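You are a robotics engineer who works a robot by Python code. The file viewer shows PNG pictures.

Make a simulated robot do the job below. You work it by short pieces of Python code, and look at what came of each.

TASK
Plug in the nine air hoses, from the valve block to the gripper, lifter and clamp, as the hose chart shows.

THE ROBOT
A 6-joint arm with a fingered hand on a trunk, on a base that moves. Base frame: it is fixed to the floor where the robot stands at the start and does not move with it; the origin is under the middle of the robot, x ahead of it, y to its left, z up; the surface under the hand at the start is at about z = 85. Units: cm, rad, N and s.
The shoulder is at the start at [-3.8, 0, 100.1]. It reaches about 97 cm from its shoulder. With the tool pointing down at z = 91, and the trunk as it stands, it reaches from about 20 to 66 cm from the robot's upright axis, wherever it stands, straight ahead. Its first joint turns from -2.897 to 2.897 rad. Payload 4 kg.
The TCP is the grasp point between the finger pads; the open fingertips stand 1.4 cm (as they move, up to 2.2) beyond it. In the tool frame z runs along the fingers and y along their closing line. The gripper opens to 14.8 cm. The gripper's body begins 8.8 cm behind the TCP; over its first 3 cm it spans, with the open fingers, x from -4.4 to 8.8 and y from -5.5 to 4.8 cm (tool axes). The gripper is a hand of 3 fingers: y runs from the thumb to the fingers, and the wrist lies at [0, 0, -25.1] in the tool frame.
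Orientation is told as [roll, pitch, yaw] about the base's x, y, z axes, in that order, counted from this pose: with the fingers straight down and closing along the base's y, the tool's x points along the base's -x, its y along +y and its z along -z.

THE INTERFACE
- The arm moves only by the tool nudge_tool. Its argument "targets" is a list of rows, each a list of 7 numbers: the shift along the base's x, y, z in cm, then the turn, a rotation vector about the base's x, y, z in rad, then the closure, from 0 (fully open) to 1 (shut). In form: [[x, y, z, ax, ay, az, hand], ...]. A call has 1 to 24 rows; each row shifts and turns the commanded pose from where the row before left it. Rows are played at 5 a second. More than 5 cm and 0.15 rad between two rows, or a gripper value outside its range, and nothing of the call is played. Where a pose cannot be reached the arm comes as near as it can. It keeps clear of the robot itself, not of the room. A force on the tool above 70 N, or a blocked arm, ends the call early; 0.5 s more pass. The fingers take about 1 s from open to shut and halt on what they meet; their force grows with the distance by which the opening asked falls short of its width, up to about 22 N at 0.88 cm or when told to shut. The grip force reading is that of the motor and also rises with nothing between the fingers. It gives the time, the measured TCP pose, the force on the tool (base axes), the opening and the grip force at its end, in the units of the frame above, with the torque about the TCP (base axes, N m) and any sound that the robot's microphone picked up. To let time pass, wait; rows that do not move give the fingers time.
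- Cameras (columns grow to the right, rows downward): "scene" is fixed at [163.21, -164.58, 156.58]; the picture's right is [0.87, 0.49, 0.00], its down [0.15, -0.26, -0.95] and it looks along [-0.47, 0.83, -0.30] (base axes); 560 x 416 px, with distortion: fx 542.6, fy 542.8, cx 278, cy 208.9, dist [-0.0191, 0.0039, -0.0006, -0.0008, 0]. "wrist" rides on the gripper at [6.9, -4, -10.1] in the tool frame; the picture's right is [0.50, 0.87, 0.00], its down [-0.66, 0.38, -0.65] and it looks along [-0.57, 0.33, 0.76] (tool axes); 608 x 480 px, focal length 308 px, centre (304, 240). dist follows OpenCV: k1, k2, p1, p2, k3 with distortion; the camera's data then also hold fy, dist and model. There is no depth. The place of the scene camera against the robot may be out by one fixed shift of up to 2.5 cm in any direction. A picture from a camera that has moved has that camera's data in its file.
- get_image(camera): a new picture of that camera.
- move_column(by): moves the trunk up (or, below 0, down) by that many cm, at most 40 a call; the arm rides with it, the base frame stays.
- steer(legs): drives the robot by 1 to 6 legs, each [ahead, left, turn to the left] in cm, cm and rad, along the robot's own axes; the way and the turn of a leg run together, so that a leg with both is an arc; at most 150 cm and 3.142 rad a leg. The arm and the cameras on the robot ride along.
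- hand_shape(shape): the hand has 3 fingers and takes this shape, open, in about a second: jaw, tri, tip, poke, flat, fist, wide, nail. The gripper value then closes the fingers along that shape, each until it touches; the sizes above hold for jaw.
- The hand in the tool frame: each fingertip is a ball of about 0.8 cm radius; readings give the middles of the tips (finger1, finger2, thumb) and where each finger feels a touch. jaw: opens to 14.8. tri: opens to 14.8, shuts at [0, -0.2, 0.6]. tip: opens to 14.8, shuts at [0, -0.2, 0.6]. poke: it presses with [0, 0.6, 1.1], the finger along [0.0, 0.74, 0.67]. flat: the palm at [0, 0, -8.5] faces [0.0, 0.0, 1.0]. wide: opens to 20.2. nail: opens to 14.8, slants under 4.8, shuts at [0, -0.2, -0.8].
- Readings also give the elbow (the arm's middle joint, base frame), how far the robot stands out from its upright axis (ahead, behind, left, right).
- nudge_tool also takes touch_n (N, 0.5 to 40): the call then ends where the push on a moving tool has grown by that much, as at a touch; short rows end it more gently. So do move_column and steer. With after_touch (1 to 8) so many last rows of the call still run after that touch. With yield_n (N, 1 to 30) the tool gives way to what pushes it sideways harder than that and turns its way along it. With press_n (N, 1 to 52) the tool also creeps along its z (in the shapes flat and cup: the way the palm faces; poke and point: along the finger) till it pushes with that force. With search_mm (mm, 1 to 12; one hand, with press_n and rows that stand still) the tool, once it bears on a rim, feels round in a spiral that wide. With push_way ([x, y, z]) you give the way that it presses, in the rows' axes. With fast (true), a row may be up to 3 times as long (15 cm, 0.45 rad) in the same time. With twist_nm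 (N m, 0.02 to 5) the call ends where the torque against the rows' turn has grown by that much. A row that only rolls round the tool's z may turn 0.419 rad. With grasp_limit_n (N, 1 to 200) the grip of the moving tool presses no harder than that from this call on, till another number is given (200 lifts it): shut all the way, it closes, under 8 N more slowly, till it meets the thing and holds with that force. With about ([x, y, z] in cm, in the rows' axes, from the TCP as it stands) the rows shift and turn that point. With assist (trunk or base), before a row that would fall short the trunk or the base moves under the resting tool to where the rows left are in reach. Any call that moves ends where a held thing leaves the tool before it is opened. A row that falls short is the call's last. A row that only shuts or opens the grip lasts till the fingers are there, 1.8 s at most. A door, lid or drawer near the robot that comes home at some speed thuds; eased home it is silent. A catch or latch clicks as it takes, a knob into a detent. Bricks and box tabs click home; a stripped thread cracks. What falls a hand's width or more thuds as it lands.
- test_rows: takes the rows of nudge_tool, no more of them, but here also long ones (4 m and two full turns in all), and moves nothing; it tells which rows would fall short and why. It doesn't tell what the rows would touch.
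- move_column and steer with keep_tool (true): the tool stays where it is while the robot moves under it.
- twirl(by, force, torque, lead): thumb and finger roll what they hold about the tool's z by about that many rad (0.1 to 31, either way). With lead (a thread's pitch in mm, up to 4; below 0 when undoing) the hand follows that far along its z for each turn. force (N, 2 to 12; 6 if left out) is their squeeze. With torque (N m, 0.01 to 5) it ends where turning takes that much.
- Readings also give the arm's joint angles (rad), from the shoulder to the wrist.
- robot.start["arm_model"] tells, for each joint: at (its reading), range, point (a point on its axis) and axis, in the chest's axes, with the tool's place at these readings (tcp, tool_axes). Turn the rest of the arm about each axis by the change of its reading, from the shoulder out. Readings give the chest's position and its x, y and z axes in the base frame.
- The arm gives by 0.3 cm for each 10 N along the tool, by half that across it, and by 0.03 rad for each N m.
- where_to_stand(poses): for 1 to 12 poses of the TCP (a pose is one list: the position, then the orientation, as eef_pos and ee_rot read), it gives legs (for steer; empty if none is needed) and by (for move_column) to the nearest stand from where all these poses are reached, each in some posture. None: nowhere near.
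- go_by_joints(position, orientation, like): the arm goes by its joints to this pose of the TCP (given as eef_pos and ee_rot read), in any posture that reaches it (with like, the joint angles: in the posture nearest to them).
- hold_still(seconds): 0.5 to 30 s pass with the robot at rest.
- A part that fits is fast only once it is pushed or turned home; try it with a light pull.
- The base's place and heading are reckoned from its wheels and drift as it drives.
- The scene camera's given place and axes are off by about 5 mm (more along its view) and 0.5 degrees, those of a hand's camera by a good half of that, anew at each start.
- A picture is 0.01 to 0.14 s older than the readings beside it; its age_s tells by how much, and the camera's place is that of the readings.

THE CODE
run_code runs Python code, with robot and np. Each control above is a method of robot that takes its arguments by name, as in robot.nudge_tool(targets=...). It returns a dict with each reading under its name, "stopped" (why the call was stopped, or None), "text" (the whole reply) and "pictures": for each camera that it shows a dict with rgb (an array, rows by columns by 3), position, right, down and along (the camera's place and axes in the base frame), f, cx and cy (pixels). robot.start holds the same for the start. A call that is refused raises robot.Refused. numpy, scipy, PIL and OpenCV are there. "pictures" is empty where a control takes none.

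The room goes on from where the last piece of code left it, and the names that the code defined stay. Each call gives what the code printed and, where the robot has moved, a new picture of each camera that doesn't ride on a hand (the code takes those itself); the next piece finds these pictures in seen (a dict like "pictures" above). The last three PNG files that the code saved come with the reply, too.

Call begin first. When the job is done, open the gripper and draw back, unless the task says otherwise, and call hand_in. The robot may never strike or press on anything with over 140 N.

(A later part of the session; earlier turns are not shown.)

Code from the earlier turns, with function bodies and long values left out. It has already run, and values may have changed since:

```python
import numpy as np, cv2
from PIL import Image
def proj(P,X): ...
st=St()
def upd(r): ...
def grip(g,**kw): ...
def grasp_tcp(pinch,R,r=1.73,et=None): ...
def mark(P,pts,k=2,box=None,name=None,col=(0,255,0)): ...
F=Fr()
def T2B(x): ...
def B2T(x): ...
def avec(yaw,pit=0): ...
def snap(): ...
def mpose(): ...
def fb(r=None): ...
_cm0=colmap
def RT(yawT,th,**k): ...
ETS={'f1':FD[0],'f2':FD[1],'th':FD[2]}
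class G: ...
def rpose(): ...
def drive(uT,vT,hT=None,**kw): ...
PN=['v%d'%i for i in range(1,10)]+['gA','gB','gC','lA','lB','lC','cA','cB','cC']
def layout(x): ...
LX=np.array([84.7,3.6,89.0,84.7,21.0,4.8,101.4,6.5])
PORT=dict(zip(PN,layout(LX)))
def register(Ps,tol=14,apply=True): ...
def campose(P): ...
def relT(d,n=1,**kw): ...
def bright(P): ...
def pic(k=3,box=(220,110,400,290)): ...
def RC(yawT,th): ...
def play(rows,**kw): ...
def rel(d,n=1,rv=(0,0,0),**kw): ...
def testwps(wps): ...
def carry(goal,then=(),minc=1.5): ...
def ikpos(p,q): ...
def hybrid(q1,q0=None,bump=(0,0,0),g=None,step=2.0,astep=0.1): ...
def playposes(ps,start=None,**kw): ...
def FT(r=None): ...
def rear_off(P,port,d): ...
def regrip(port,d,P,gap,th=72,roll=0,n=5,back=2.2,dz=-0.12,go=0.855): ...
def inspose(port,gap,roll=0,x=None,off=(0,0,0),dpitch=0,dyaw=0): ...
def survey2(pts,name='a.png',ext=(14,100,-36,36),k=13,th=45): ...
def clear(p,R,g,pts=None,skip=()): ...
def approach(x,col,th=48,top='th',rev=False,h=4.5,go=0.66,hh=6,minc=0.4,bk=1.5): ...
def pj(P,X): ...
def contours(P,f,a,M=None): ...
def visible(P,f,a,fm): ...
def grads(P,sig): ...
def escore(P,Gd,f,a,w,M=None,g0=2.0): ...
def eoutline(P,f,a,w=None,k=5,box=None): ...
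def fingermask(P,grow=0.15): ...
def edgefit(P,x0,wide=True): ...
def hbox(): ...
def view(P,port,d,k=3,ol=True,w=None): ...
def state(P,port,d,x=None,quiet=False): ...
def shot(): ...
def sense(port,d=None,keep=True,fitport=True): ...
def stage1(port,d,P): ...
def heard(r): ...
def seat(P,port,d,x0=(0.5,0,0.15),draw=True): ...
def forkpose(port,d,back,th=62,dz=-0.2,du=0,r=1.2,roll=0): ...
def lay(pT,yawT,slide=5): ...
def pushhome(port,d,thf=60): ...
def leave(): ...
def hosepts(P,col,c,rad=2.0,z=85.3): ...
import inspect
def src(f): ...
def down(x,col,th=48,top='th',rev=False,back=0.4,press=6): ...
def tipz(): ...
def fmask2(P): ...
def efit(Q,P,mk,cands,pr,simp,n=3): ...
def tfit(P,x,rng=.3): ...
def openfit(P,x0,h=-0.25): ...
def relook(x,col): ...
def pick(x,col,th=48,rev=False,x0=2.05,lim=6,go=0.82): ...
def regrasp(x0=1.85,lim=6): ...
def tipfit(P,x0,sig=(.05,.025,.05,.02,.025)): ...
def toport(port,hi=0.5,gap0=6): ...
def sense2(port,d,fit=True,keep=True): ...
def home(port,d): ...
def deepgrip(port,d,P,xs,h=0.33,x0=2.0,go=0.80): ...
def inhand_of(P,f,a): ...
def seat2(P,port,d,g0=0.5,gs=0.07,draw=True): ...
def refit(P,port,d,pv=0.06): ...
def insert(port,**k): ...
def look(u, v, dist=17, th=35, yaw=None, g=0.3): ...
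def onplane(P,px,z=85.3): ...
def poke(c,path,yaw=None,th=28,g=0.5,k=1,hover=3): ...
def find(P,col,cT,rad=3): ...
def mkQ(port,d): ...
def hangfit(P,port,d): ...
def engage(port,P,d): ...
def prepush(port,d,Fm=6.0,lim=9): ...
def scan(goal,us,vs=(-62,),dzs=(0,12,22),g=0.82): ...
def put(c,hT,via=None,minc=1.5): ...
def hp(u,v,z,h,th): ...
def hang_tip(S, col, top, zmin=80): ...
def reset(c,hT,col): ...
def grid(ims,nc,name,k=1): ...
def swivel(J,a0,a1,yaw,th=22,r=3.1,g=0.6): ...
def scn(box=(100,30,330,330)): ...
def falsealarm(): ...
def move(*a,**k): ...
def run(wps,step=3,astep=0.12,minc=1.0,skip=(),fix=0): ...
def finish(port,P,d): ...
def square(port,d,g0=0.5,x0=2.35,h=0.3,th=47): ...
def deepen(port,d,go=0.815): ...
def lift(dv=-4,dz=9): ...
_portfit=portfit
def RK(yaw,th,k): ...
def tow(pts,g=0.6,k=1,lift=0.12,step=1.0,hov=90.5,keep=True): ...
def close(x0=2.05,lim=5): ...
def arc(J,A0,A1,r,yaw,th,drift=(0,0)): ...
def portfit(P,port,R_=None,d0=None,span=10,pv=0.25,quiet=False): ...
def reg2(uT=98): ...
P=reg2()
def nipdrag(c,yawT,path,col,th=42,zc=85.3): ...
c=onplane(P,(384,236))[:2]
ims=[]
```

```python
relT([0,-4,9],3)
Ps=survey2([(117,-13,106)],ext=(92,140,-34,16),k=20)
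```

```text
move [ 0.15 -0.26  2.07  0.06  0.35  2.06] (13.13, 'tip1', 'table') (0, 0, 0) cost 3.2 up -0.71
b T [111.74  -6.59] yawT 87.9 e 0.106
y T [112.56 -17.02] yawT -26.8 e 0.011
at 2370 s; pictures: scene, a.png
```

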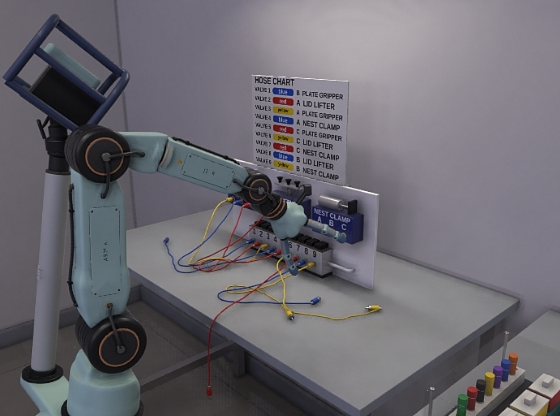

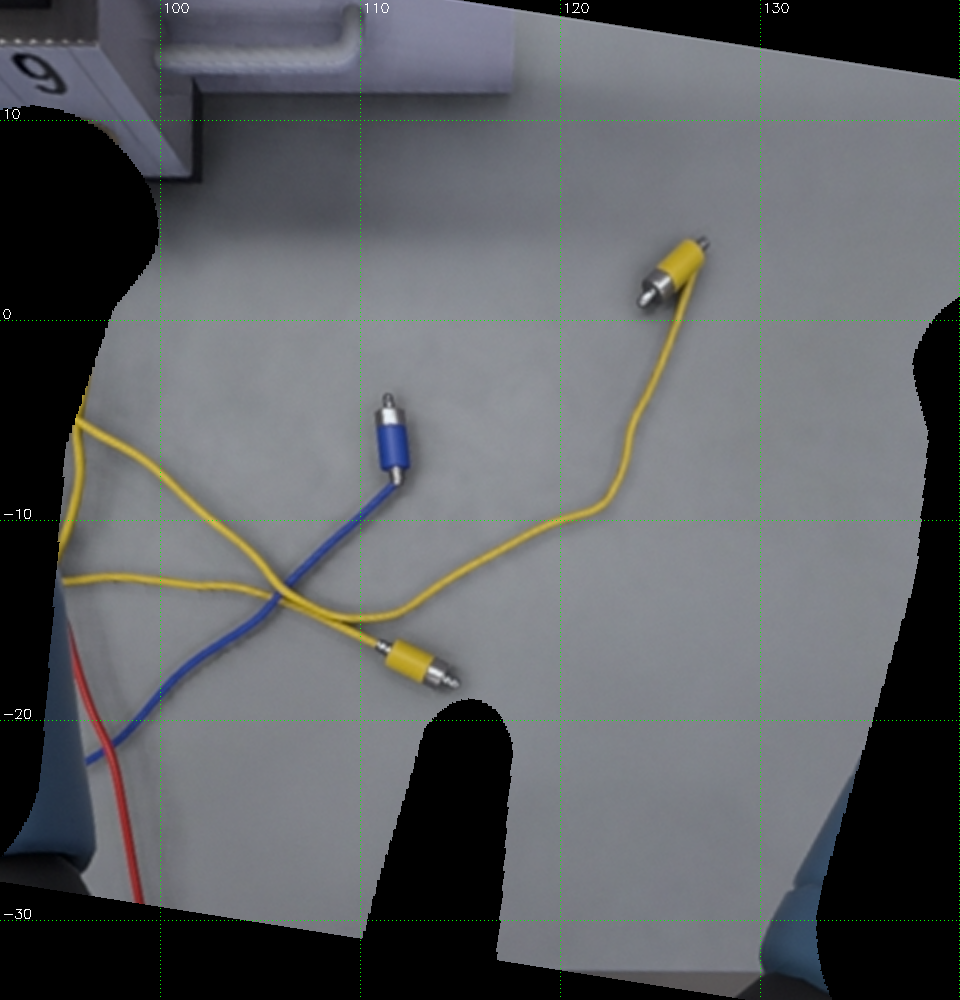

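```python
ims=[]
pts=[(124.7,-0.7,80,24),(125.2,0.2,80,24)]+arc((127.3,3.7),-140,-232,3.4,80,26,(-0.5,1.0))
try: tow(pts,g=0.6,k=1,step=0.4); P=snap(); ims.append(mark(P,[],1,(100,60,540,460)))
finally: grid(ims,4,'a.png',0.7)
```

```text
[(6.58, 'kn2', 'panel'), (5.92, 'kn2', 'panel'), (4.71, 'kn2', 'panel'), (3.08, 'kn2', 'panel'), (1.53, 'kn2', 'panel'), (0.68, 'kn2', 'panel'), (1.3, 'kn2', 'panel')] (4.58, 'tip1', 'table')
move [0.26 0.36 1.46 0.13 0.7  1.94] (4.72, 'tip1', 'table') (0, 0, 0) cost 2.1 up -0.75
{'q': array([0.22, 0.71, 0.97, 0.08, 0.81, 2.01]), 'maxstep': 0.1, 'margin': 0.89, 'err': 0.01, 'min5': 0.65, 'cl': (0.68, 'kn2', 'panel')}
Traceback (most recent call last):
  File "code223", line 3, in <module>
    try: tow(pts,g=0.6,k=1,step=0.4); P=snap(); ims.append(mark(P,[],1,(100,60,540,460)))
         ~~~^^^^^^^^^^^^^^^^^^^^^^^^
  File "code198", line 8, in tow
    sp=simpath([pp(q,86.0) for q in pts],skip=('table',)); print(sp); assert sp['err']<0.3 and sp['margin']>0.03 and sp['cl'][0]>1 and sp['maxstep']<0.7
                                                                             ^^^^^^^^^^^^^^^^^^^^^^^^^^^^^^^^^^^^^^^^^^^^^^^^^^^^^^^^^^^^^^^^^^^^^^^^^^^
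AssertionError
at 2374 s; pictures: scene
```

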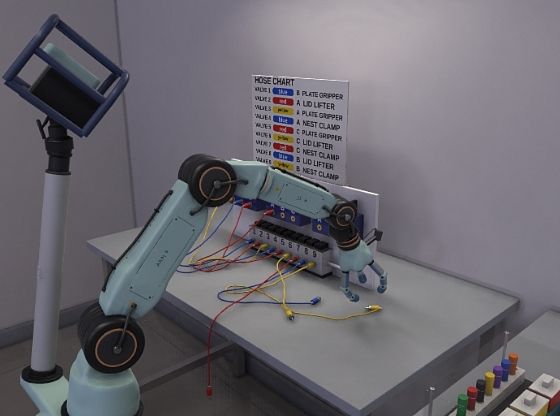

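```python
ims=[]
pts=[(124.7,-0.7,62,26),(125.2,0.2,60,26)]+arc((127.3,3.7),-140,-228,3.4,48,28,(-0.5,1.0))
try: tow(pts,g=0.68,k=1,step=0.4); P=snap(); ims.append(mark(P,[],1,(100,60,540,460)))
finally: grid(ims,4,'a.png',0.7)
```

```text
[(7.0, 'kn2', 'panel'), (6.54, 'kn2', 'panel'), (5.76, 'kn2', 'panel'), (4.31, 'kn2', 'panel'), (3.33, 'kn2', 'panel'), (3.26, 'kn2', 'panel'), (2.95, 'wrist', 'clamp')] (4.75, 'tip1', 'table')
move [ 0.19  0.33  1.51 -0.15  0.66  2.5 ] (4.86, 'tip1', 'table') (0, 0, 0) cost 2.2 up -0.9
{'q': array([ 0.13,  0.7 ,  1.  , -0.32,  0.85,  2.86]), 'maxstep': 0.1, 'margin': 0.09, 'err': 0.0, 'min5': 0.61, 'cl': (2.95, 'wrist', 'clamp')}
touch [ 0.1  -0.01 -0.2 ] [0.4, -0.5, 0.0] None
[0.1 0.2 0.1] None [-0.06 -0.02  0.11]
[-0.8 -0.5 -0.5] None [-0.03 -0.    0.01]
[0.8 0.1 0.7] None [0.09 0.03 0.05]
[-0.   0.1  0.6] None [ 0.   -0.05 -0.05]
[-0.4 -0.6  0.2] None [-0.09  0.07  0.  ]
[-0.7  0.2 -0.2] None [ 0.05 -0.12 -0.05]
at 2392 s; pictures: scene, a.png
```

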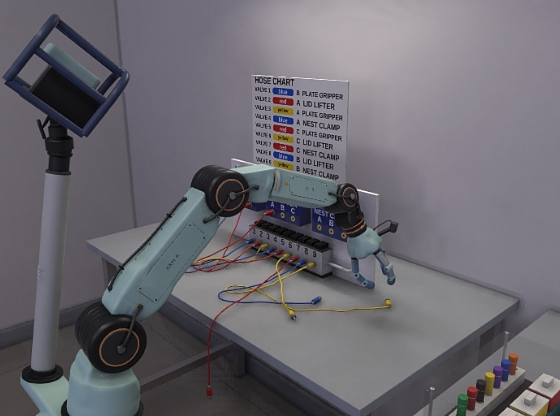

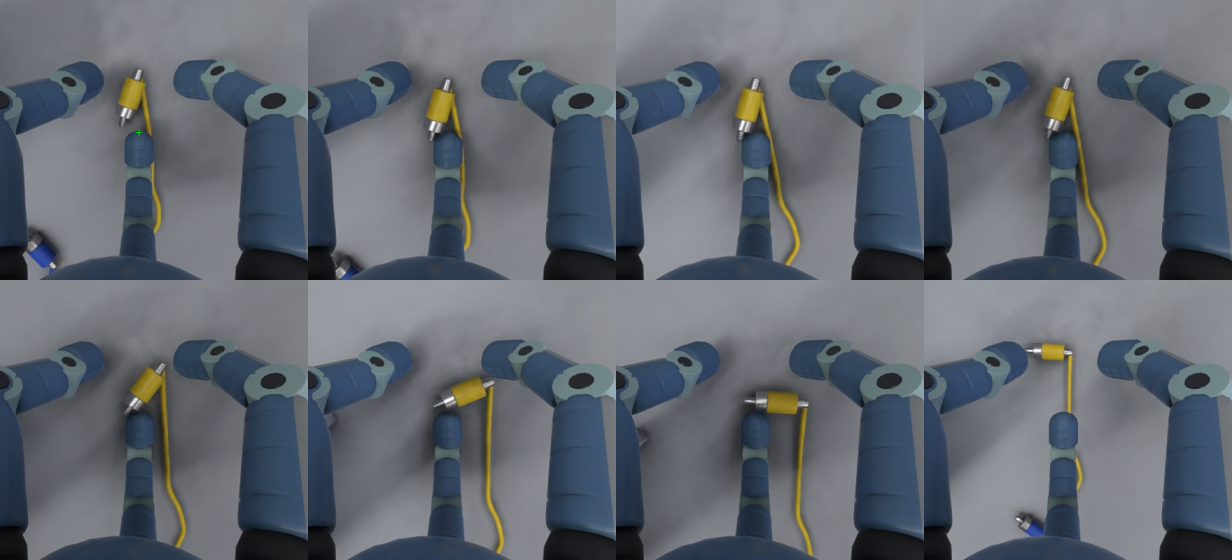

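```python
x=find(P,'y',(126.5,8.5),4); cT=B2T(np.r_[x[:2],85.7]); hT=np.degrees(x[2]-F.y[2]); J=cT[:2]-1.8*avec(np.radians(hT))[:2]; print(cT,hT,J)
ims=[]
pts=arc(J,hT+36,hT-42,3.2,55,33,(0.6,0.6))
try: tow(pts,g=0.72,k=1,step=0.4,keep=False); P=snap(); ims.append(mark(P,[],1,(100,60,540,460)))
finally: grid(ims,4,'a.png',0.9)
```

```text
T [126.83   6.92] yawT 138.4 e 1.117
[126.833   6.919  85.7  ] 138.36628207547832 [128.178   5.724]
[(3.39, 'kn2', 'panel'), (3.75, 'kn2', 'panel'), (4.09, 'base2', 'panel'), (4.64, 'base2', 'panel'), (5.4, 'wrist', 'clamp')] (3.19, 'kn2', 'panel')
move [ 0.12  0.47  1.32 -0.38  0.66  2.83] (3.19, 'kn2', 'panel') (0, 0, 0) cost 1.6 up -0.84
{'q': array([ 0.19,  0.72,  0.99, -0.29,  0.72,  2.69]), 'maxstep': 0.07, 'margin': 0.17, 'err': 0.0, 'min5': 0.62, 'cl': (2.96, 'kn2', 'panel')}
touch [-0.06  0.04 -0.17] [0.4, -0.2, 1.1] [None, [-2.8, 1.61, 1.21], None]
[-0.2  0.3  0.7] None [-0.07  0.   -0.  ]
[-0.2 -0.2 -0.4] None [0.05 0.04 0.06]
[ 0.1 -0.7  1.4] None [-0.05 -0.1  -0.12]
[0.7 0.5 0.1] None [-0.01  0.02 -0.04]
at 2406 s; pictures: scene, a.png
```

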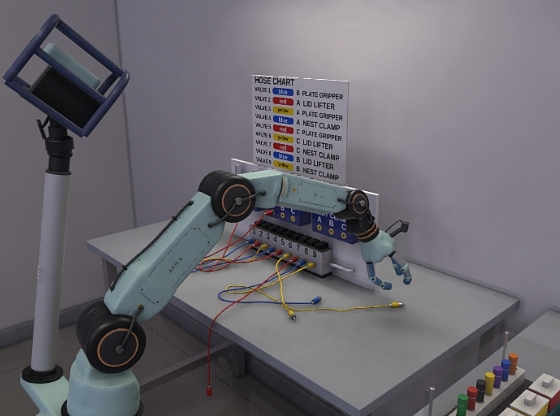

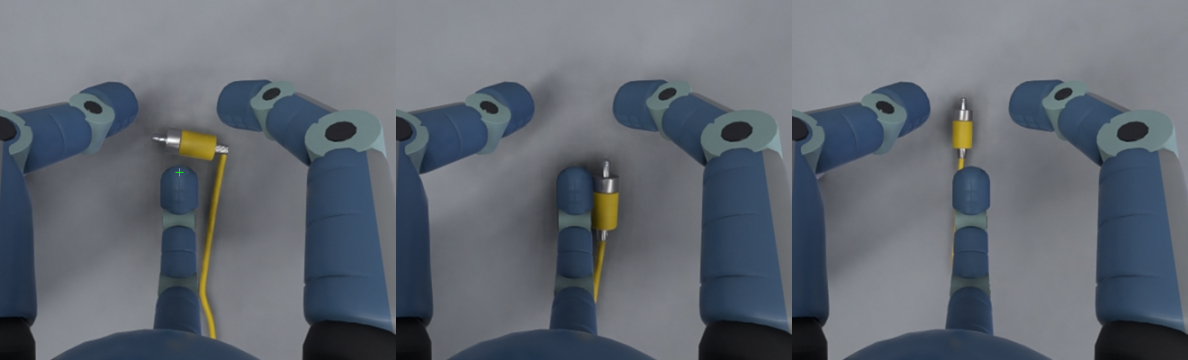

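```python
ims=[]
try:
    x=find(P,'y',(130,8),4); x,e=approach(x,'y'); pick(x,'y')
finally: grid(ims,3,'a.png')
```

```text
T [128.34   7.64] yawT 50.2 e 0.98
move [ 0.06  0.17  1.87  1.9  -0.47  1.66] (6.23, 'tip1', 'table') (0, 0, 0) cost 5.7 up -0.62
T [128.39   7.69] yawT 52.9 e 0.009
T [128.42   7.67] yawT 54.1 e 1.227
  hover fit [0.02 0.03 0.  ] 1.16
  touch at [ 0.04 -0.12  0.17] [[1.66, 1.51, 1.37], None, None]
  open fit [ 1.87  0.03 -0.26 -0.   -0.  ] 1.22
  closed 2.08 3.5 6.8 [-0.1 -0.   2.2] [ 0.03 -0.08 -0.21]
  pressed [-0.8 -1.2  5.4] [-0.03 -0.15 -0.48]
r [1.507 1.494 1.301] z [0.37 0.34 0.38] w 2.02 gf 4.7 F [-0.7, -0.5, -1.2] touch [[0.71, 0.55, 0.55], [-0.78, 0.62, 0.38], None] [] stopped in row 4: the held thing left the tool; the commanded pose is now the measured one
   inhand [ 2.049  0.001  0.148 -0.024  0.   ] 100
at 2428 s; pictures: scene, a.png
```

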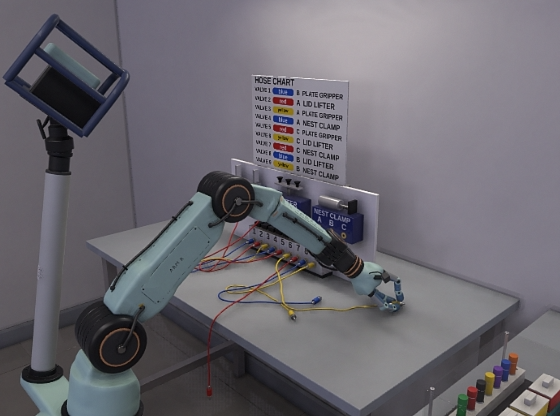

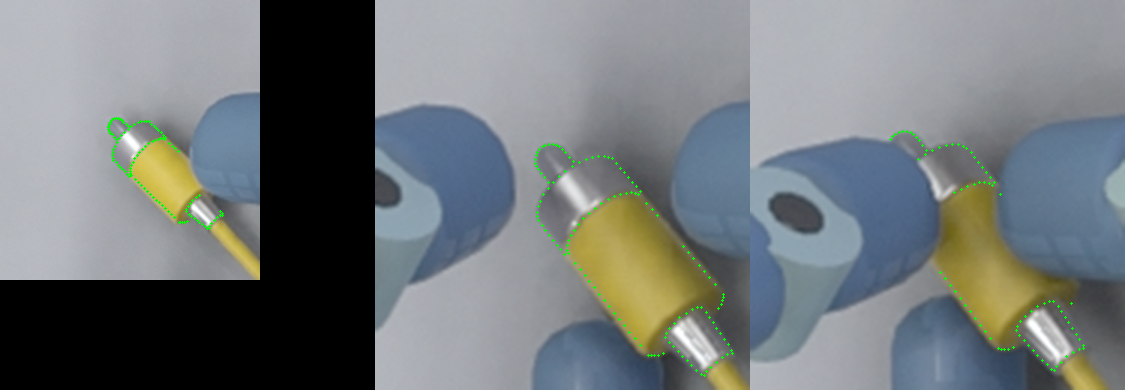

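```python
ims=[]
try:
    lift(-3,6); run([hp(122,-4,106,60,52),hp(108,-11,118,72,58)],step=2); ims.append(scn((170,120,420,340)))
    move(hp(91,-13,114,85,55),step=2); ims.append(scn((170,120,420,340))); fb(); shot()
    P,d=toport('lC',hi=0.8); ims.append(mark(bright(P),[],1,(120,20,500,410)))
finally: grid(ims,3,'a.png')
```

```text
move [-0.71 -0.19  1.86  2.04 -0.81  1.32] (17.95, 'tip2', 'ctop') (0, 0, 0) cost 1.0 up -0.54
r [1.507 1.494 1.301] z [0.37 0.34 0.38] w 2.02 gf 5.2 F [0.4, -0.2, -0.2] touch [[0.71, 0.68, 0.49], [-0.72, 0.56, 0.44], None] [] None
   inhand [ 2.041 -0.039  0.172 -0.028  0.09 ] 118
move [-0.46  0.17  1.6   2.46 -0.57  0.84] (5.58, 'tip2', 'lift') (0, 0, 0) cost 2.1 up -0.6
r [1.507 1.494 1.301] z [0.37 0.34 0.38] w 2.02 gf 5.0 F [0.5, -0.4, -0.3] touch [[0.68, 0.67, 0.5], [-0.79, 0.62, 0.49], None] [] None
   inhand [ 2.084 -0.002  0.049 -0.002  0.104] 104
   port lC d [-0.107  0.138  0.03 ] R 0.95 {'lC': 29} rms 0.009
   gap 2.64 tip 0.46 0.06 rear 0.39 0.04 yaw -1.2 pitch 0.4 | d [-0.11  0.14  0.03] x [ 2.08 -0.01  0.05 -0.02  0.11] s 108 F [0.  0.3 0. ]
at 2445 s; pictures: scene, a.png
```

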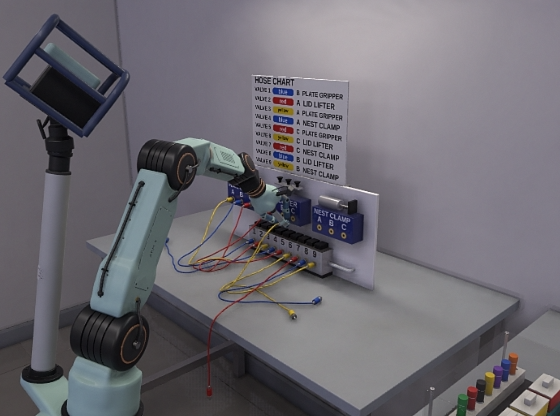

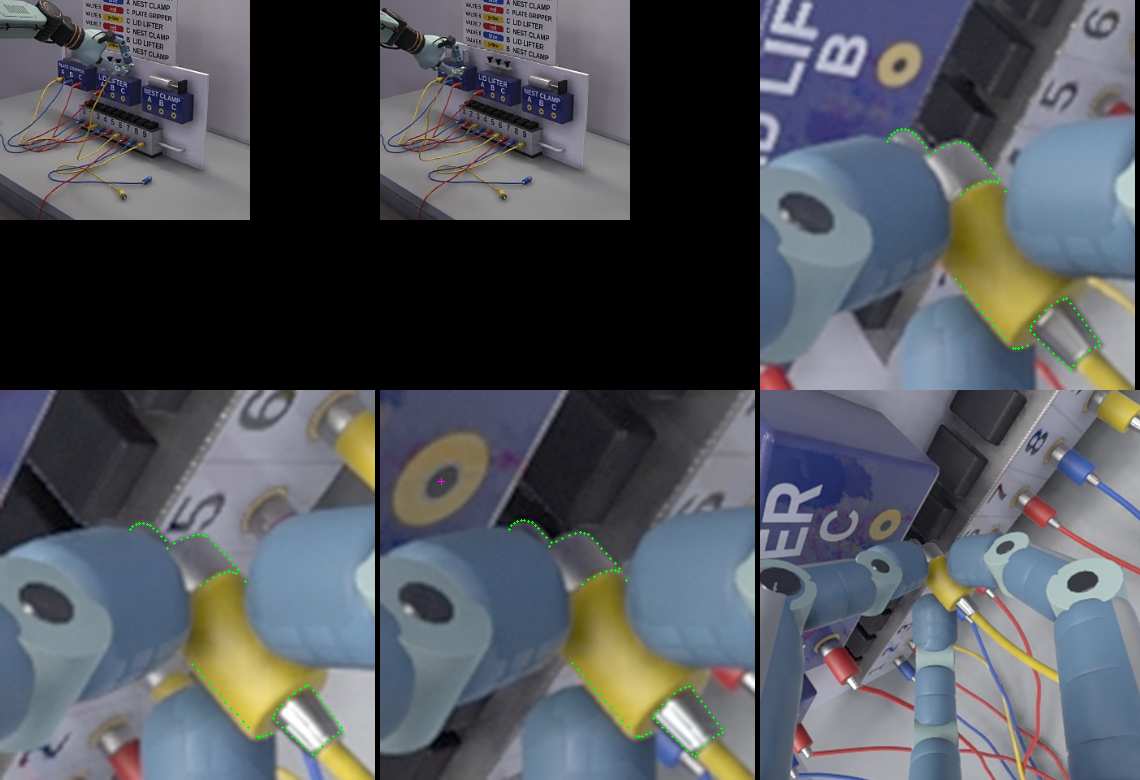

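```python
def portfit(P,port,R_=None,d0=None,span=10,pv=0.25,quiet=False):
    if G.fixv is not None:
        d0=np.array([.15,0,.15] if d0 is None else d0,float); d0[1]=G.fixv
        return _portfit(P,port,None,d0,3,0.01,quiet)
    return _portfit(P,port,0.942 if (R_ is not None and port[0]!='v') else R_,d0,span,pv,quiet)
d=portfit(P,'lC',0.92,d); state(P,'lC',d)
ims=[]
try: d=finish('lC',P,d)
finally: grid(ims,4,'a.png',0.8)
```

```text
port lC d [-0.043  0.061  0.127] R 0.95 {'lC': 29} rms 0.008
   gap 2.56 tip 0.40 -0.04 rear 0.33 -0.06 yaw -1.2 pitch 0.4 | d [-0.04  0.06  0.13] x [ 2.08 -0.01  0.05 -0.02  0.11] s 108 F [0.  0.3 0. ]
   gap 1.96 tip -0.11 0.01 rear -0.10 -0.02 yaw 0.2 pitch 0.6 | d [0.   0.04 0.13] x [ 2.09 -0.01  0.06 -0.02  0.12] s 95 F [-0.8 -0.3  0.1]
   gap 1.43 tip 0.00 0.02 rear 0.02 0.02 yaw 0.3 pitch -0.1 | d [0.09 0.01 0.15] x [ 2.09 -0.01  0.06 -0.02  0.12] s 95 F [-0.3 -0.1  0. ]
   gap 0.71 tip -0.02 -0.05 rear -0.01 -0.04 yaw 0.2 pitch -0.1 | d [0.04 0.   0.21] x [ 2.09 -0.01  0.06 -0.02  0.12] s 95 F [ 0.2 -0.3 -0. ]
   gap 0.69 tip 0.06 0.09 rear 0.07 0.10 yaw 0.2 pitch -0.1 | d [0.01 0.02 0.1 ] x [ 2.09 -0.01  0.06 -0.02  0.12] s 95 F [-0.2 -2.8  0. ]
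   prepush [[0.3, -3.4, 0.5], [-0.0, -4.3, 0.4], [-0.1, -5.9, 0.5], [0.2, -7.4, 0.3]]
   gap 0.49 tip 0.02 0.05 rear 0.09 0.16 yaw 1.2 pitch -1.9 | d [0.01 0.02 0.1 ] x [ 1.89  0.01  0.03 -0.    0.09] s 83 F [ 0.2 -7.4  0.3]
   seat lC: gap 0.59 yaw 2.4 pitch 4.2 off -0.02 0.01 score 127/93 inhand [ 2.42 -0.12 -0.17  0.02  0.18]
   seat lC: gap 0.59 yaw 2.6 pitch 3.7 off -0.00 -0.02 score 130/94 inhand [2.27 0.09 0.34 0.04 0.02]
r [1.405 1.705 1.43 ] z [0.56 0.65 0.46] w 1.63 gf 6.3 F [-0.2, 1.2, 0.9] touch [[0.66, 0.64, 0.33], [-0.8, 0.7, 0.51], [0.04, -1.0, 0.86]] [] None
   gap 0.62 tip 0.14 0.11 rear 0.19 -0.16 yaw 1.0 pitch 4.9 | d [-0.09  0.1   0.11] x [2.18 0.01 0.35 0.02 0.04] s 83 F [0.1 0.7 0.4]
   push [[-2, -2, 2], [0, -5, 2], [1, -7, 1], [1, -10, 3], [0, -14, 1], [0, -11, 1], ['heard: snap']] [-0.07  0.81  0.28] None
   pull [-1.0, 1.3, 4.9]
   seat lC: gap 0.12 yaw 0.9 pitch -2.1 off -0.03 0.05 score 115/83
['gA', 'gB', 'gC', 'lA', 'lC', 'v1', 'v2', 'v3', 'v4', 'v5', 'v6', 'v7', 'v8', 'v9']
at 2478 s; pictures: scene, a.png
```

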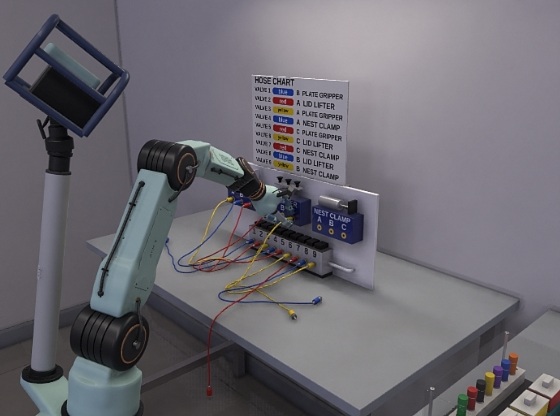

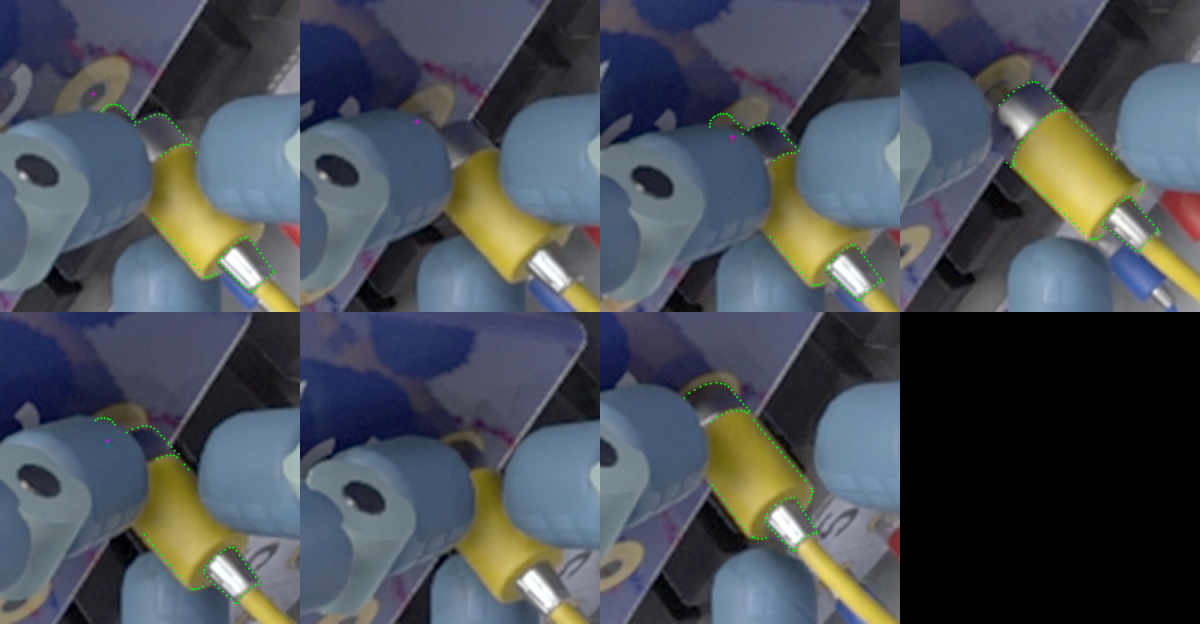

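```python
leave(); relT([0,-7,3],3)
Ps=survey2([(90,-17,109),(108,-14,106)],ext=(68,128,-36,16),k=20)
```

```text
move [-0.47 -0.29  2.02 -0.22  0.44  2.26] (13.98, 'tip2', 'ltop') (0, 0, 0) cost 5.7 up -0.42
move [-0.05 -0.3   2.11 -0.04  0.34  2.14] (14.12, 'tip1', 'table') (0, 0, 0) cost 0.9 up -0.71
b T [111.93  -6.07] yawT 88.3 e 0.119
y T [112.76 -16.16] yawT -23.2 e 0.015
at 2488 s; pictures: scene, a.png
```

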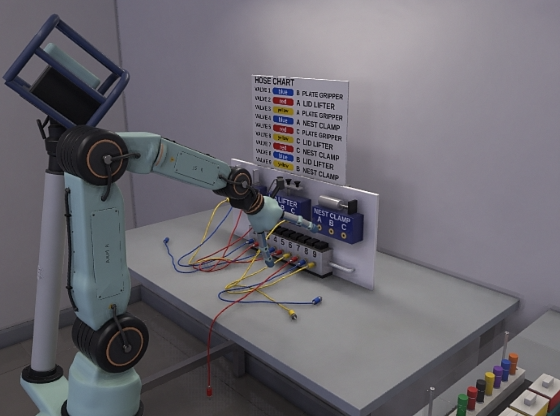

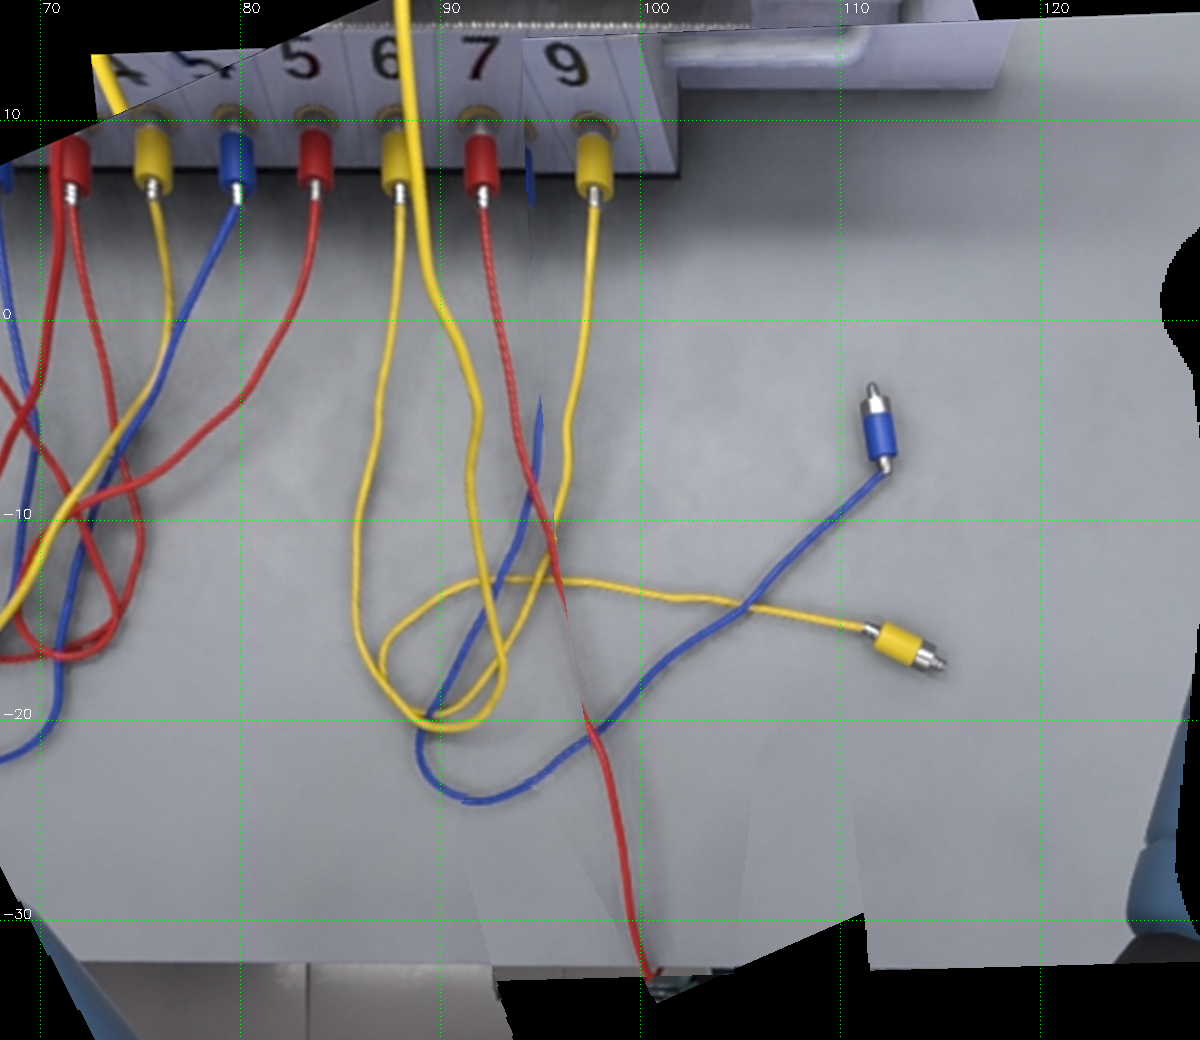

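```python
ims=[]
try:
    x=find(Ps[1],'b',(111.9,-6),2); x,e=approach(x,'b',th=46); pick(x,'b',th=46)
finally: grid(ims,3,'a.png')
```

```text
T [111.97  -6.  ] yawT 99.7 e 1.182
move [ 0.2  -0.08  2.22  1.49  0.3   1.42] (8.21, 'tip1', 'table') (0, 0, 0) cost 3.2 up -0.69
T [111.86  -6.12] yawT 87.1 e 0.131
T [111.93  -6.11] yawT 99.8 e 1.42
  hover fit [ 0.01 -0.02 -0.01] 1.43
  touch at [-0.    0.12  0.15] [[1.49, 1.38, 1.56], [-1.43, 1.45, 1.5], None]
  open fit [ 1.83 -0.12 -0.24  0.01  0.  ] 1.37
  closed 2.27 4.3 8.5 [ 0.1 -0.2  0.6] [ 0.06 -0.05 -0.24]
  pressed [ 0.5 -0.6  4.2] [ 0.05 -0.12 -0.41]
r [1.542 1.364 1.34 ] z [0.36 0.39 0.33] w 2.04 gf 4.7 F [1.0, 0.4, 0.5] touch [[0.83, 0.66, 0.49], [-0.68, 0.7, 0.56], None] [] stopped in row 3: the held thing left the tool; the commanded pose is now the measured one
   inhand [ 2.11  -0.046 -0.019 -0.005 -0.003] 107
at 2514 s; pictures: scene, a.png
```

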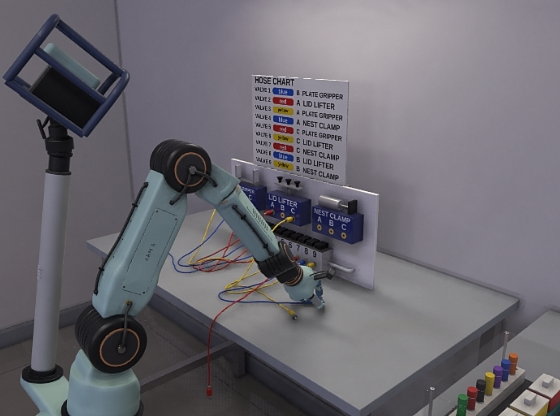

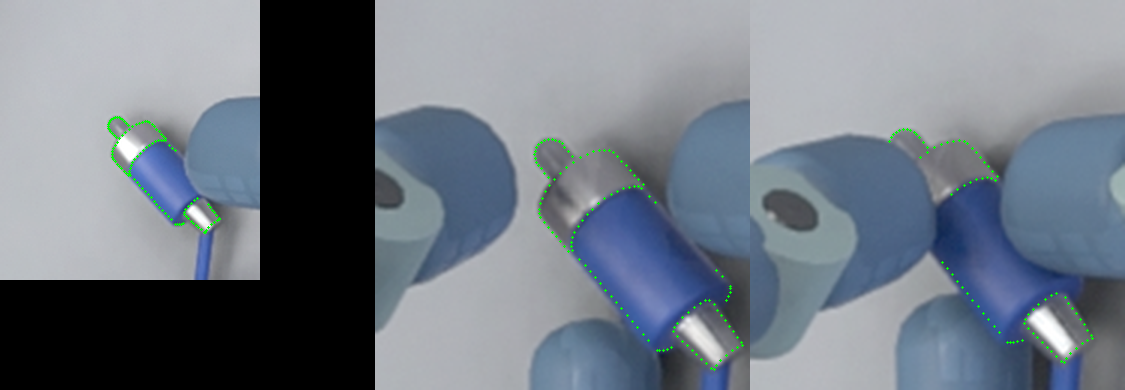

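```python
ims=[]
try:
    lift(-4,8); move(hp(104,-14,103,85,52),step=1.5); ims.append(scn((170,180,420,410)))
    move(hp(85,-14,104,90,52),step=1.5); ims.append(scn((170,180,420,410))); fb(); shot()
    P,d=toport('lB',hi=0.8); ims.append(mark(bright(P),[],1,(120,20,500,410)))
finally: grid(ims,3,'a.png')
```

```text
move [-0.28 -0.28  2.22  1.9  -0.33  1.4 ] (8.97, 'tip1', 'table') (0, 0, 0) cost 1.7 up -0.62
move [-0.77 -0.06  1.99  1.86 -0.71  1.6 ] (15.76, 'tip2', 'lC') (0, 0, 0) cost 1.6 up -0.62
r [1.542 1.518 1.34 ] z [0.36 0.37 0.33] w 2.04 gf 5.3 F [0.2, 0.1, 0.1] touch [[0.86, 0.75, 0.51], [-0.69, 0.7, 0.48], None] [] None
   inhand [ 2.137 -0.015  0.    -0.033  0.051] 87
move [-0.55  0.23  1.52  2.39 -0.64  0.95] (5.15, 'tip0', 'lC') (0, 0, 0) cost 2.3 up -0.63
r [1.542 1.518 1.34 ] z [0.36 0.37 0.33] w 2.04 gf 5.1 F [-0.4, 0.1, -0.2] touch [[0.86, 0.74, 0.56], [-0.69, 0.71, 0.54], None] [] None
   inhand [ 2.141 -0.026 -0.09   0.023 -0.036] 95
   port lB d [-0.085  0.131  0.042] R 0.95 {'lB': 36} rms 0.007
   gap 2.62 tip 0.17 0.22 rear 0.10 0.12 yaw -1.3 pitch 1.8 | d [-0.08  0.13  0.04] x [ 2.14 -0.03 -0.08 -0.01 -0.  ] s 95 F [-0.4  0.5 -0.4]
at 2537 s; pictures: scene, a.png
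```

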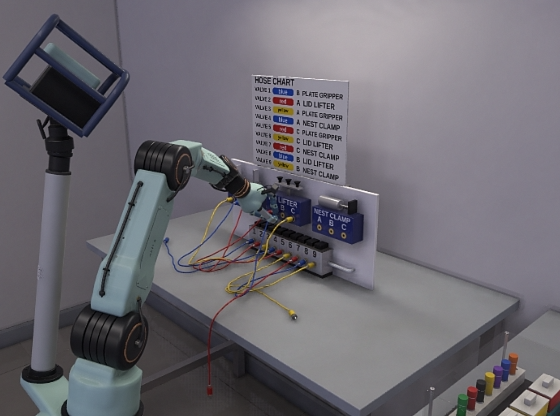

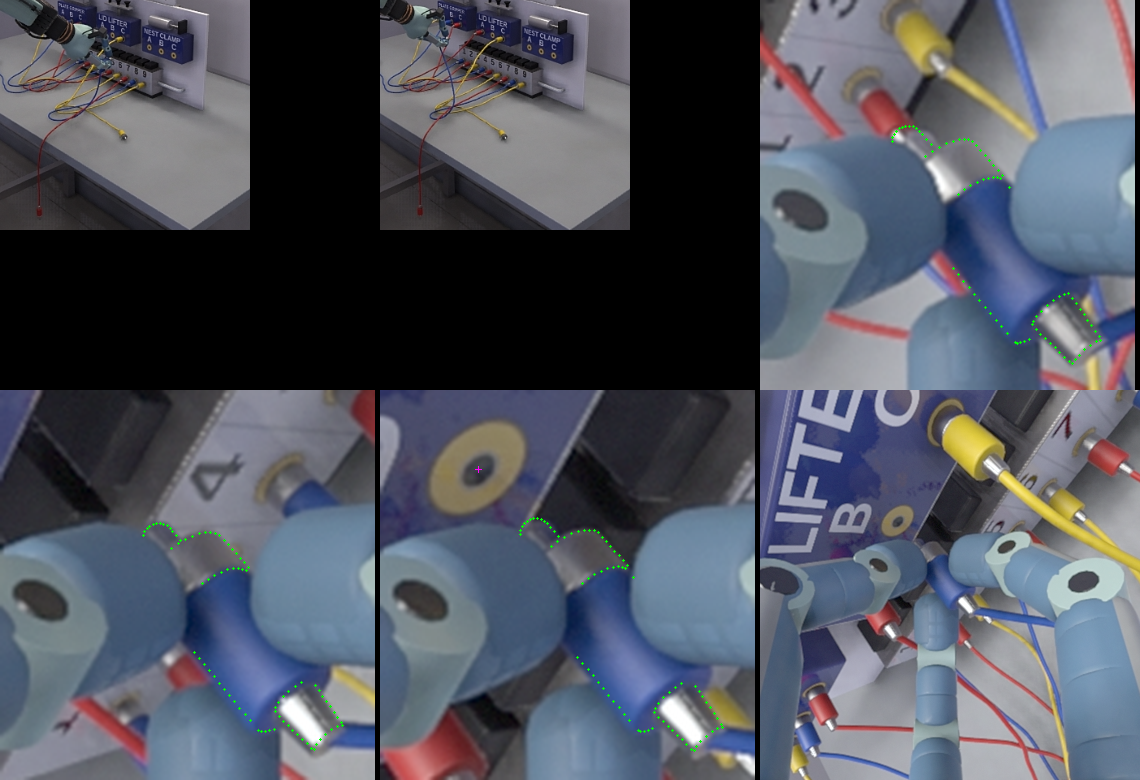

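```python
ims=[]
try: d=finish('lB',P,d)
finally: grid(ims,4,'a.png',0.8)
```

```text
gap 1.87 tip -0.01 -0.12 rear -0.02 -0.13 yaw -0.2 pitch 0.3 | d [0.04 0.1  0.17] x [ 2.13 -0.03 -0.07 -0.    0.  ] s 92 F [0.  0.3 0.4]
   gap 1.31 tip -0.07 -0.15 rear -0.07 -0.14 yaw -0.1 pitch -0.2 | d [0.09 0.07 0.23] x [ 2.13 -0.03 -0.07 -0.    0.  ] s 92 F [ 0.2  0.7 -0.9]
   gap 0.59 tip -0.08 0.00 rear -0.09 0.02 yaw -0.1 pitch -0.2 | d [0.14 0.06 0.2 ] x [ 2.13 -0.03 -0.07 -0.    0.  ] s 92 F [ 0.2 -1.1 -0.4]
   prepush [[-0.0, -3.1, -0.2], [-0.4, -4.3, 0.3], [-0.0, -5.9, 0.5], [0.4, -6.4, 0.6]]
   gap 0.53 tip -0.12 0.15 rear -0.18 0.29 yaw -1.0 pitch -2.5 | d [0.14 0.06 0.2 ] x [ 2.   -0.    0.04 -0.02 -0.04] s 70 F [ 0.4 -6.4  0.6]
   seat lB: gap 0.57 yaw -14.1 pitch 10.6 off -0.02 0.01 score 50/108 inhand [ 2.44  0.62 -0.67 -0.25  0.21]
Traceback (most recent call last):
  File "code232", line 2, in <module>
    try: d=finish('lB',P,d)
           ~~~~~~^^^^^^^^^^
  File "code186", line 2, in finish
    P,d=engage(port,P,d); G.d=d; d=deepen(port,d); G.d=d; d=home(port,d); print(sorted(DONE)); return d
                                   ~~~~~~^^^^^^^^
  File "code188", line 23, in deepen
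    return square(port,d)
AssertionError: plug not seen in the port
at 2555 s; pictures: scene, a.png
```

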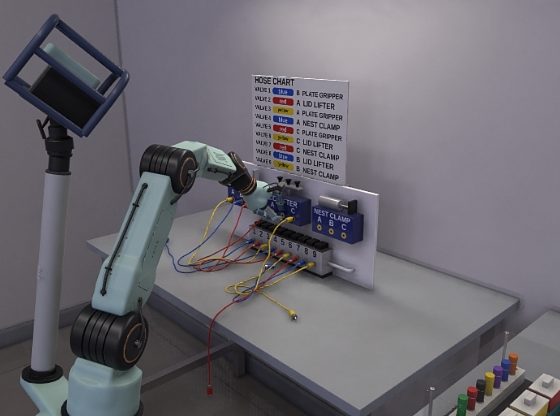

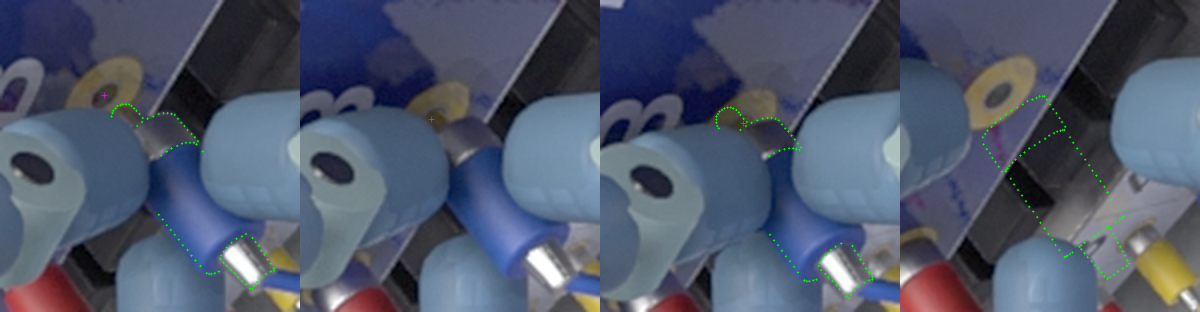

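```python
print(heard(st.r)); leave(); relT([0,-7,3],3)
Ps=survey2([(90,-16,108)],ext=(72,120,-34,14),k=22)
Image.fromarray(bright(Ps[0])['rgb']).resize((1216,960),Image.BICUBIC).save('b.png')
```

```text
[]
move [-0.45 -0.26  2.02 -0.22  0.42  2.25] (13.29, 'tip2', 'ltop') (0, 0, 0) cost 6.0 up -0.41
at 2564 s; pictures: scene, a.png, b.png
```

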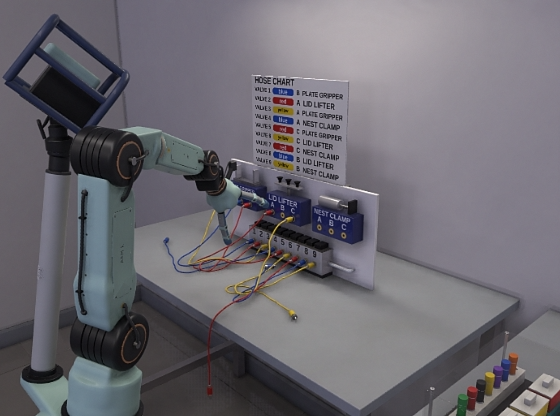

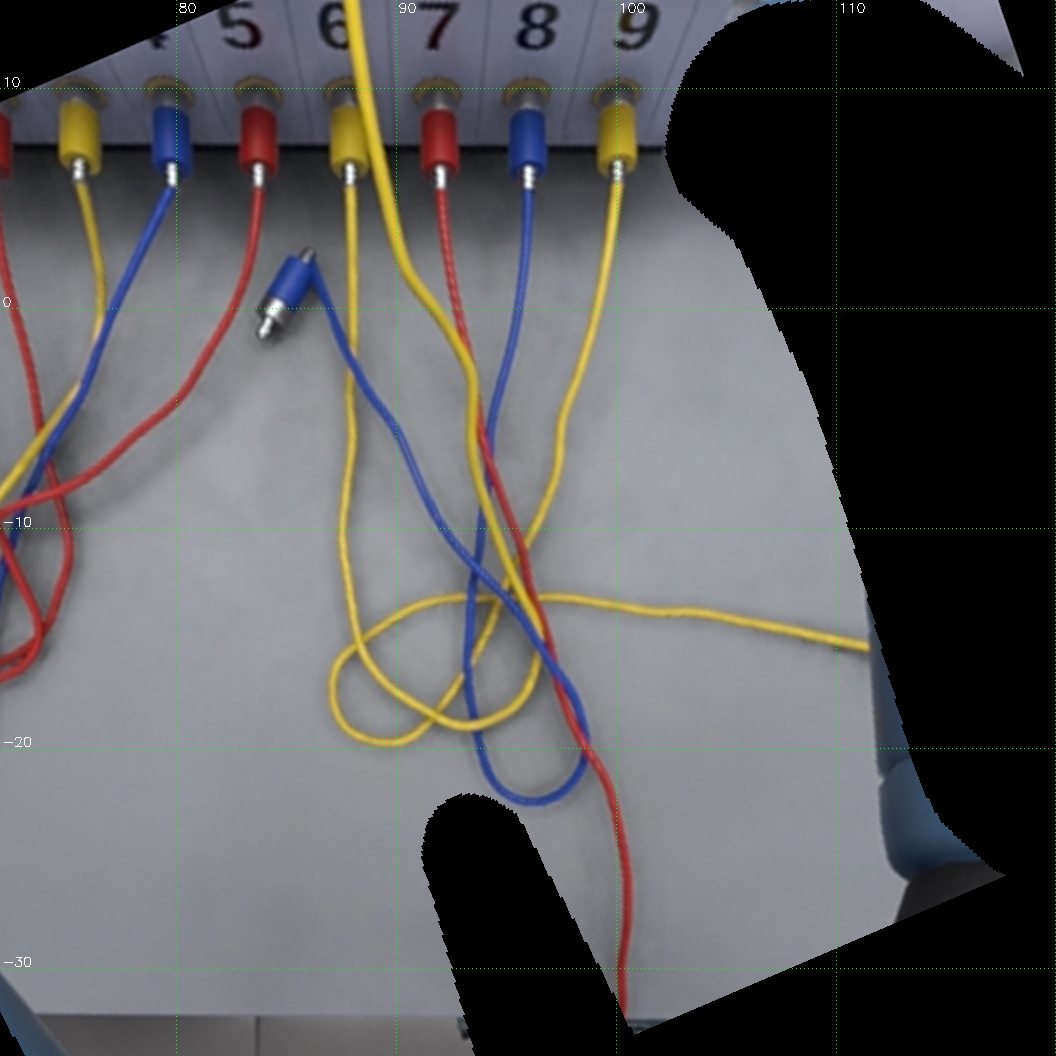

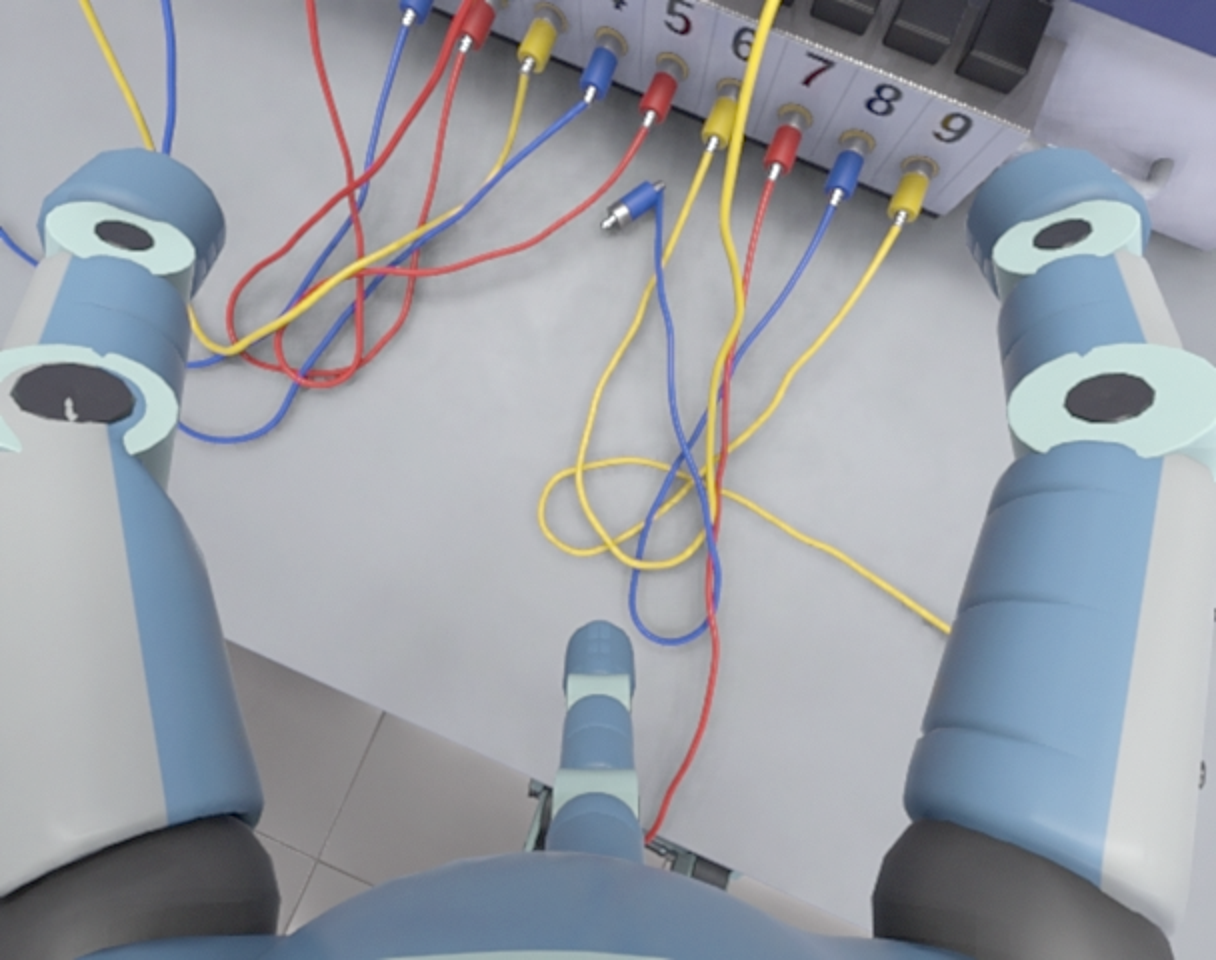

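```python
V=[Ps[0]]
move((T2B([80,-17,103]),RC(100,55)),step=3,astep=0.13,minc=2); V.append(snap())
move((T2B([101,-15,102]),RC(135,55)),step=3,astep=0.13,minc=2); V.append(snap())
def carve(V,col,box,step=0.15):
    g=np.stack(np.meshgrid(np.arange(box[0],box[1],step),np.arange(box[2],box[3],step),np.arange(box[4],box[5],step),indexing='ij'),-1).reshape(-1,3); X=T2B(g); ok=np.ones(len(g),bool)
    for P in V:
        m=cv2.dilate((_cm0(P['rgb'],col)>0.5).astype(np.uint8),np.ones((3,3),np.uint8)); uv=np.round(proj(P,X)).astype(int)
        ins=(uv[:,0]>=0)&(uv[:,0]<608)&(uv[:,1]>=0)&(uv[:,1]<480); v=np.zeros(len(g),bool); v[ins]=m[uv[ins,1],uv[ins,0]]>0; ok&=v
    return g[ok]
H=carve(V,'b',(84,99,-19,1,85,91),0.2)
for v in np.arange(0,-19,-1.5):
    s=H[np.abs(H[:,1]-v)<0.3]
    if len(s):
        s=s[np.argsort(s[:,0])]; br=np.where(np.diff(s[:,0])>0.5)[0]+1; print(v,[(q.mean(0)[[0,2]].round(1).tolist(),len(q)) for q in np.split(s,br)])
grid([bright(P)['rgb'] for P in V[1:]],2,'a.png',1.2)
```

```text
move [-0.85 -0.05  2.09  1.62 -0.63  0.73] (10.28, 'tip1', 'table') (0, 0, 0) cost 5.1 up -0.49
move [ 0.19 -0.14  2.16  1.35  0.8   0.16] (9.28, 'tip1', 'table') (0, 0, 0) cost 3.5 up -0.57
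0.0 [([85.3, 86.5], 122), ([86.8, 86.6], 50), ([95.4, 88.2], 21)]
-1.5 [([86.3, 88.6], 16), ([95.2, 88.1], 24)]
-3.0 [([88.0, 87.1], 21), ([94.9, 87.8], 29)]
-4.5 [([88.8, 87.3], 30), ([94.5, 87.5], 31)]
-6.0 [([89.8, 87.7], 28), ([94.2, 87.3], 21)]
-9.0 [([91.3, 87.5], 22)]
-10.5 [([92.0, 87.5], 30), ([93.7, 86.3], 37)]
-12.0 [([93.4, 87.1], 72)]
-13.5 [([94.0, 87.0], 81)]
-15.0 [([93.3, 85.9], 32), ([95.9, 87.4], 34)]
-16.5 [([93.2, 85.8], 25)]
-18.0 [([93.4, 85.6], 33)]
at 2572 s; pictures: scene, a.png
```

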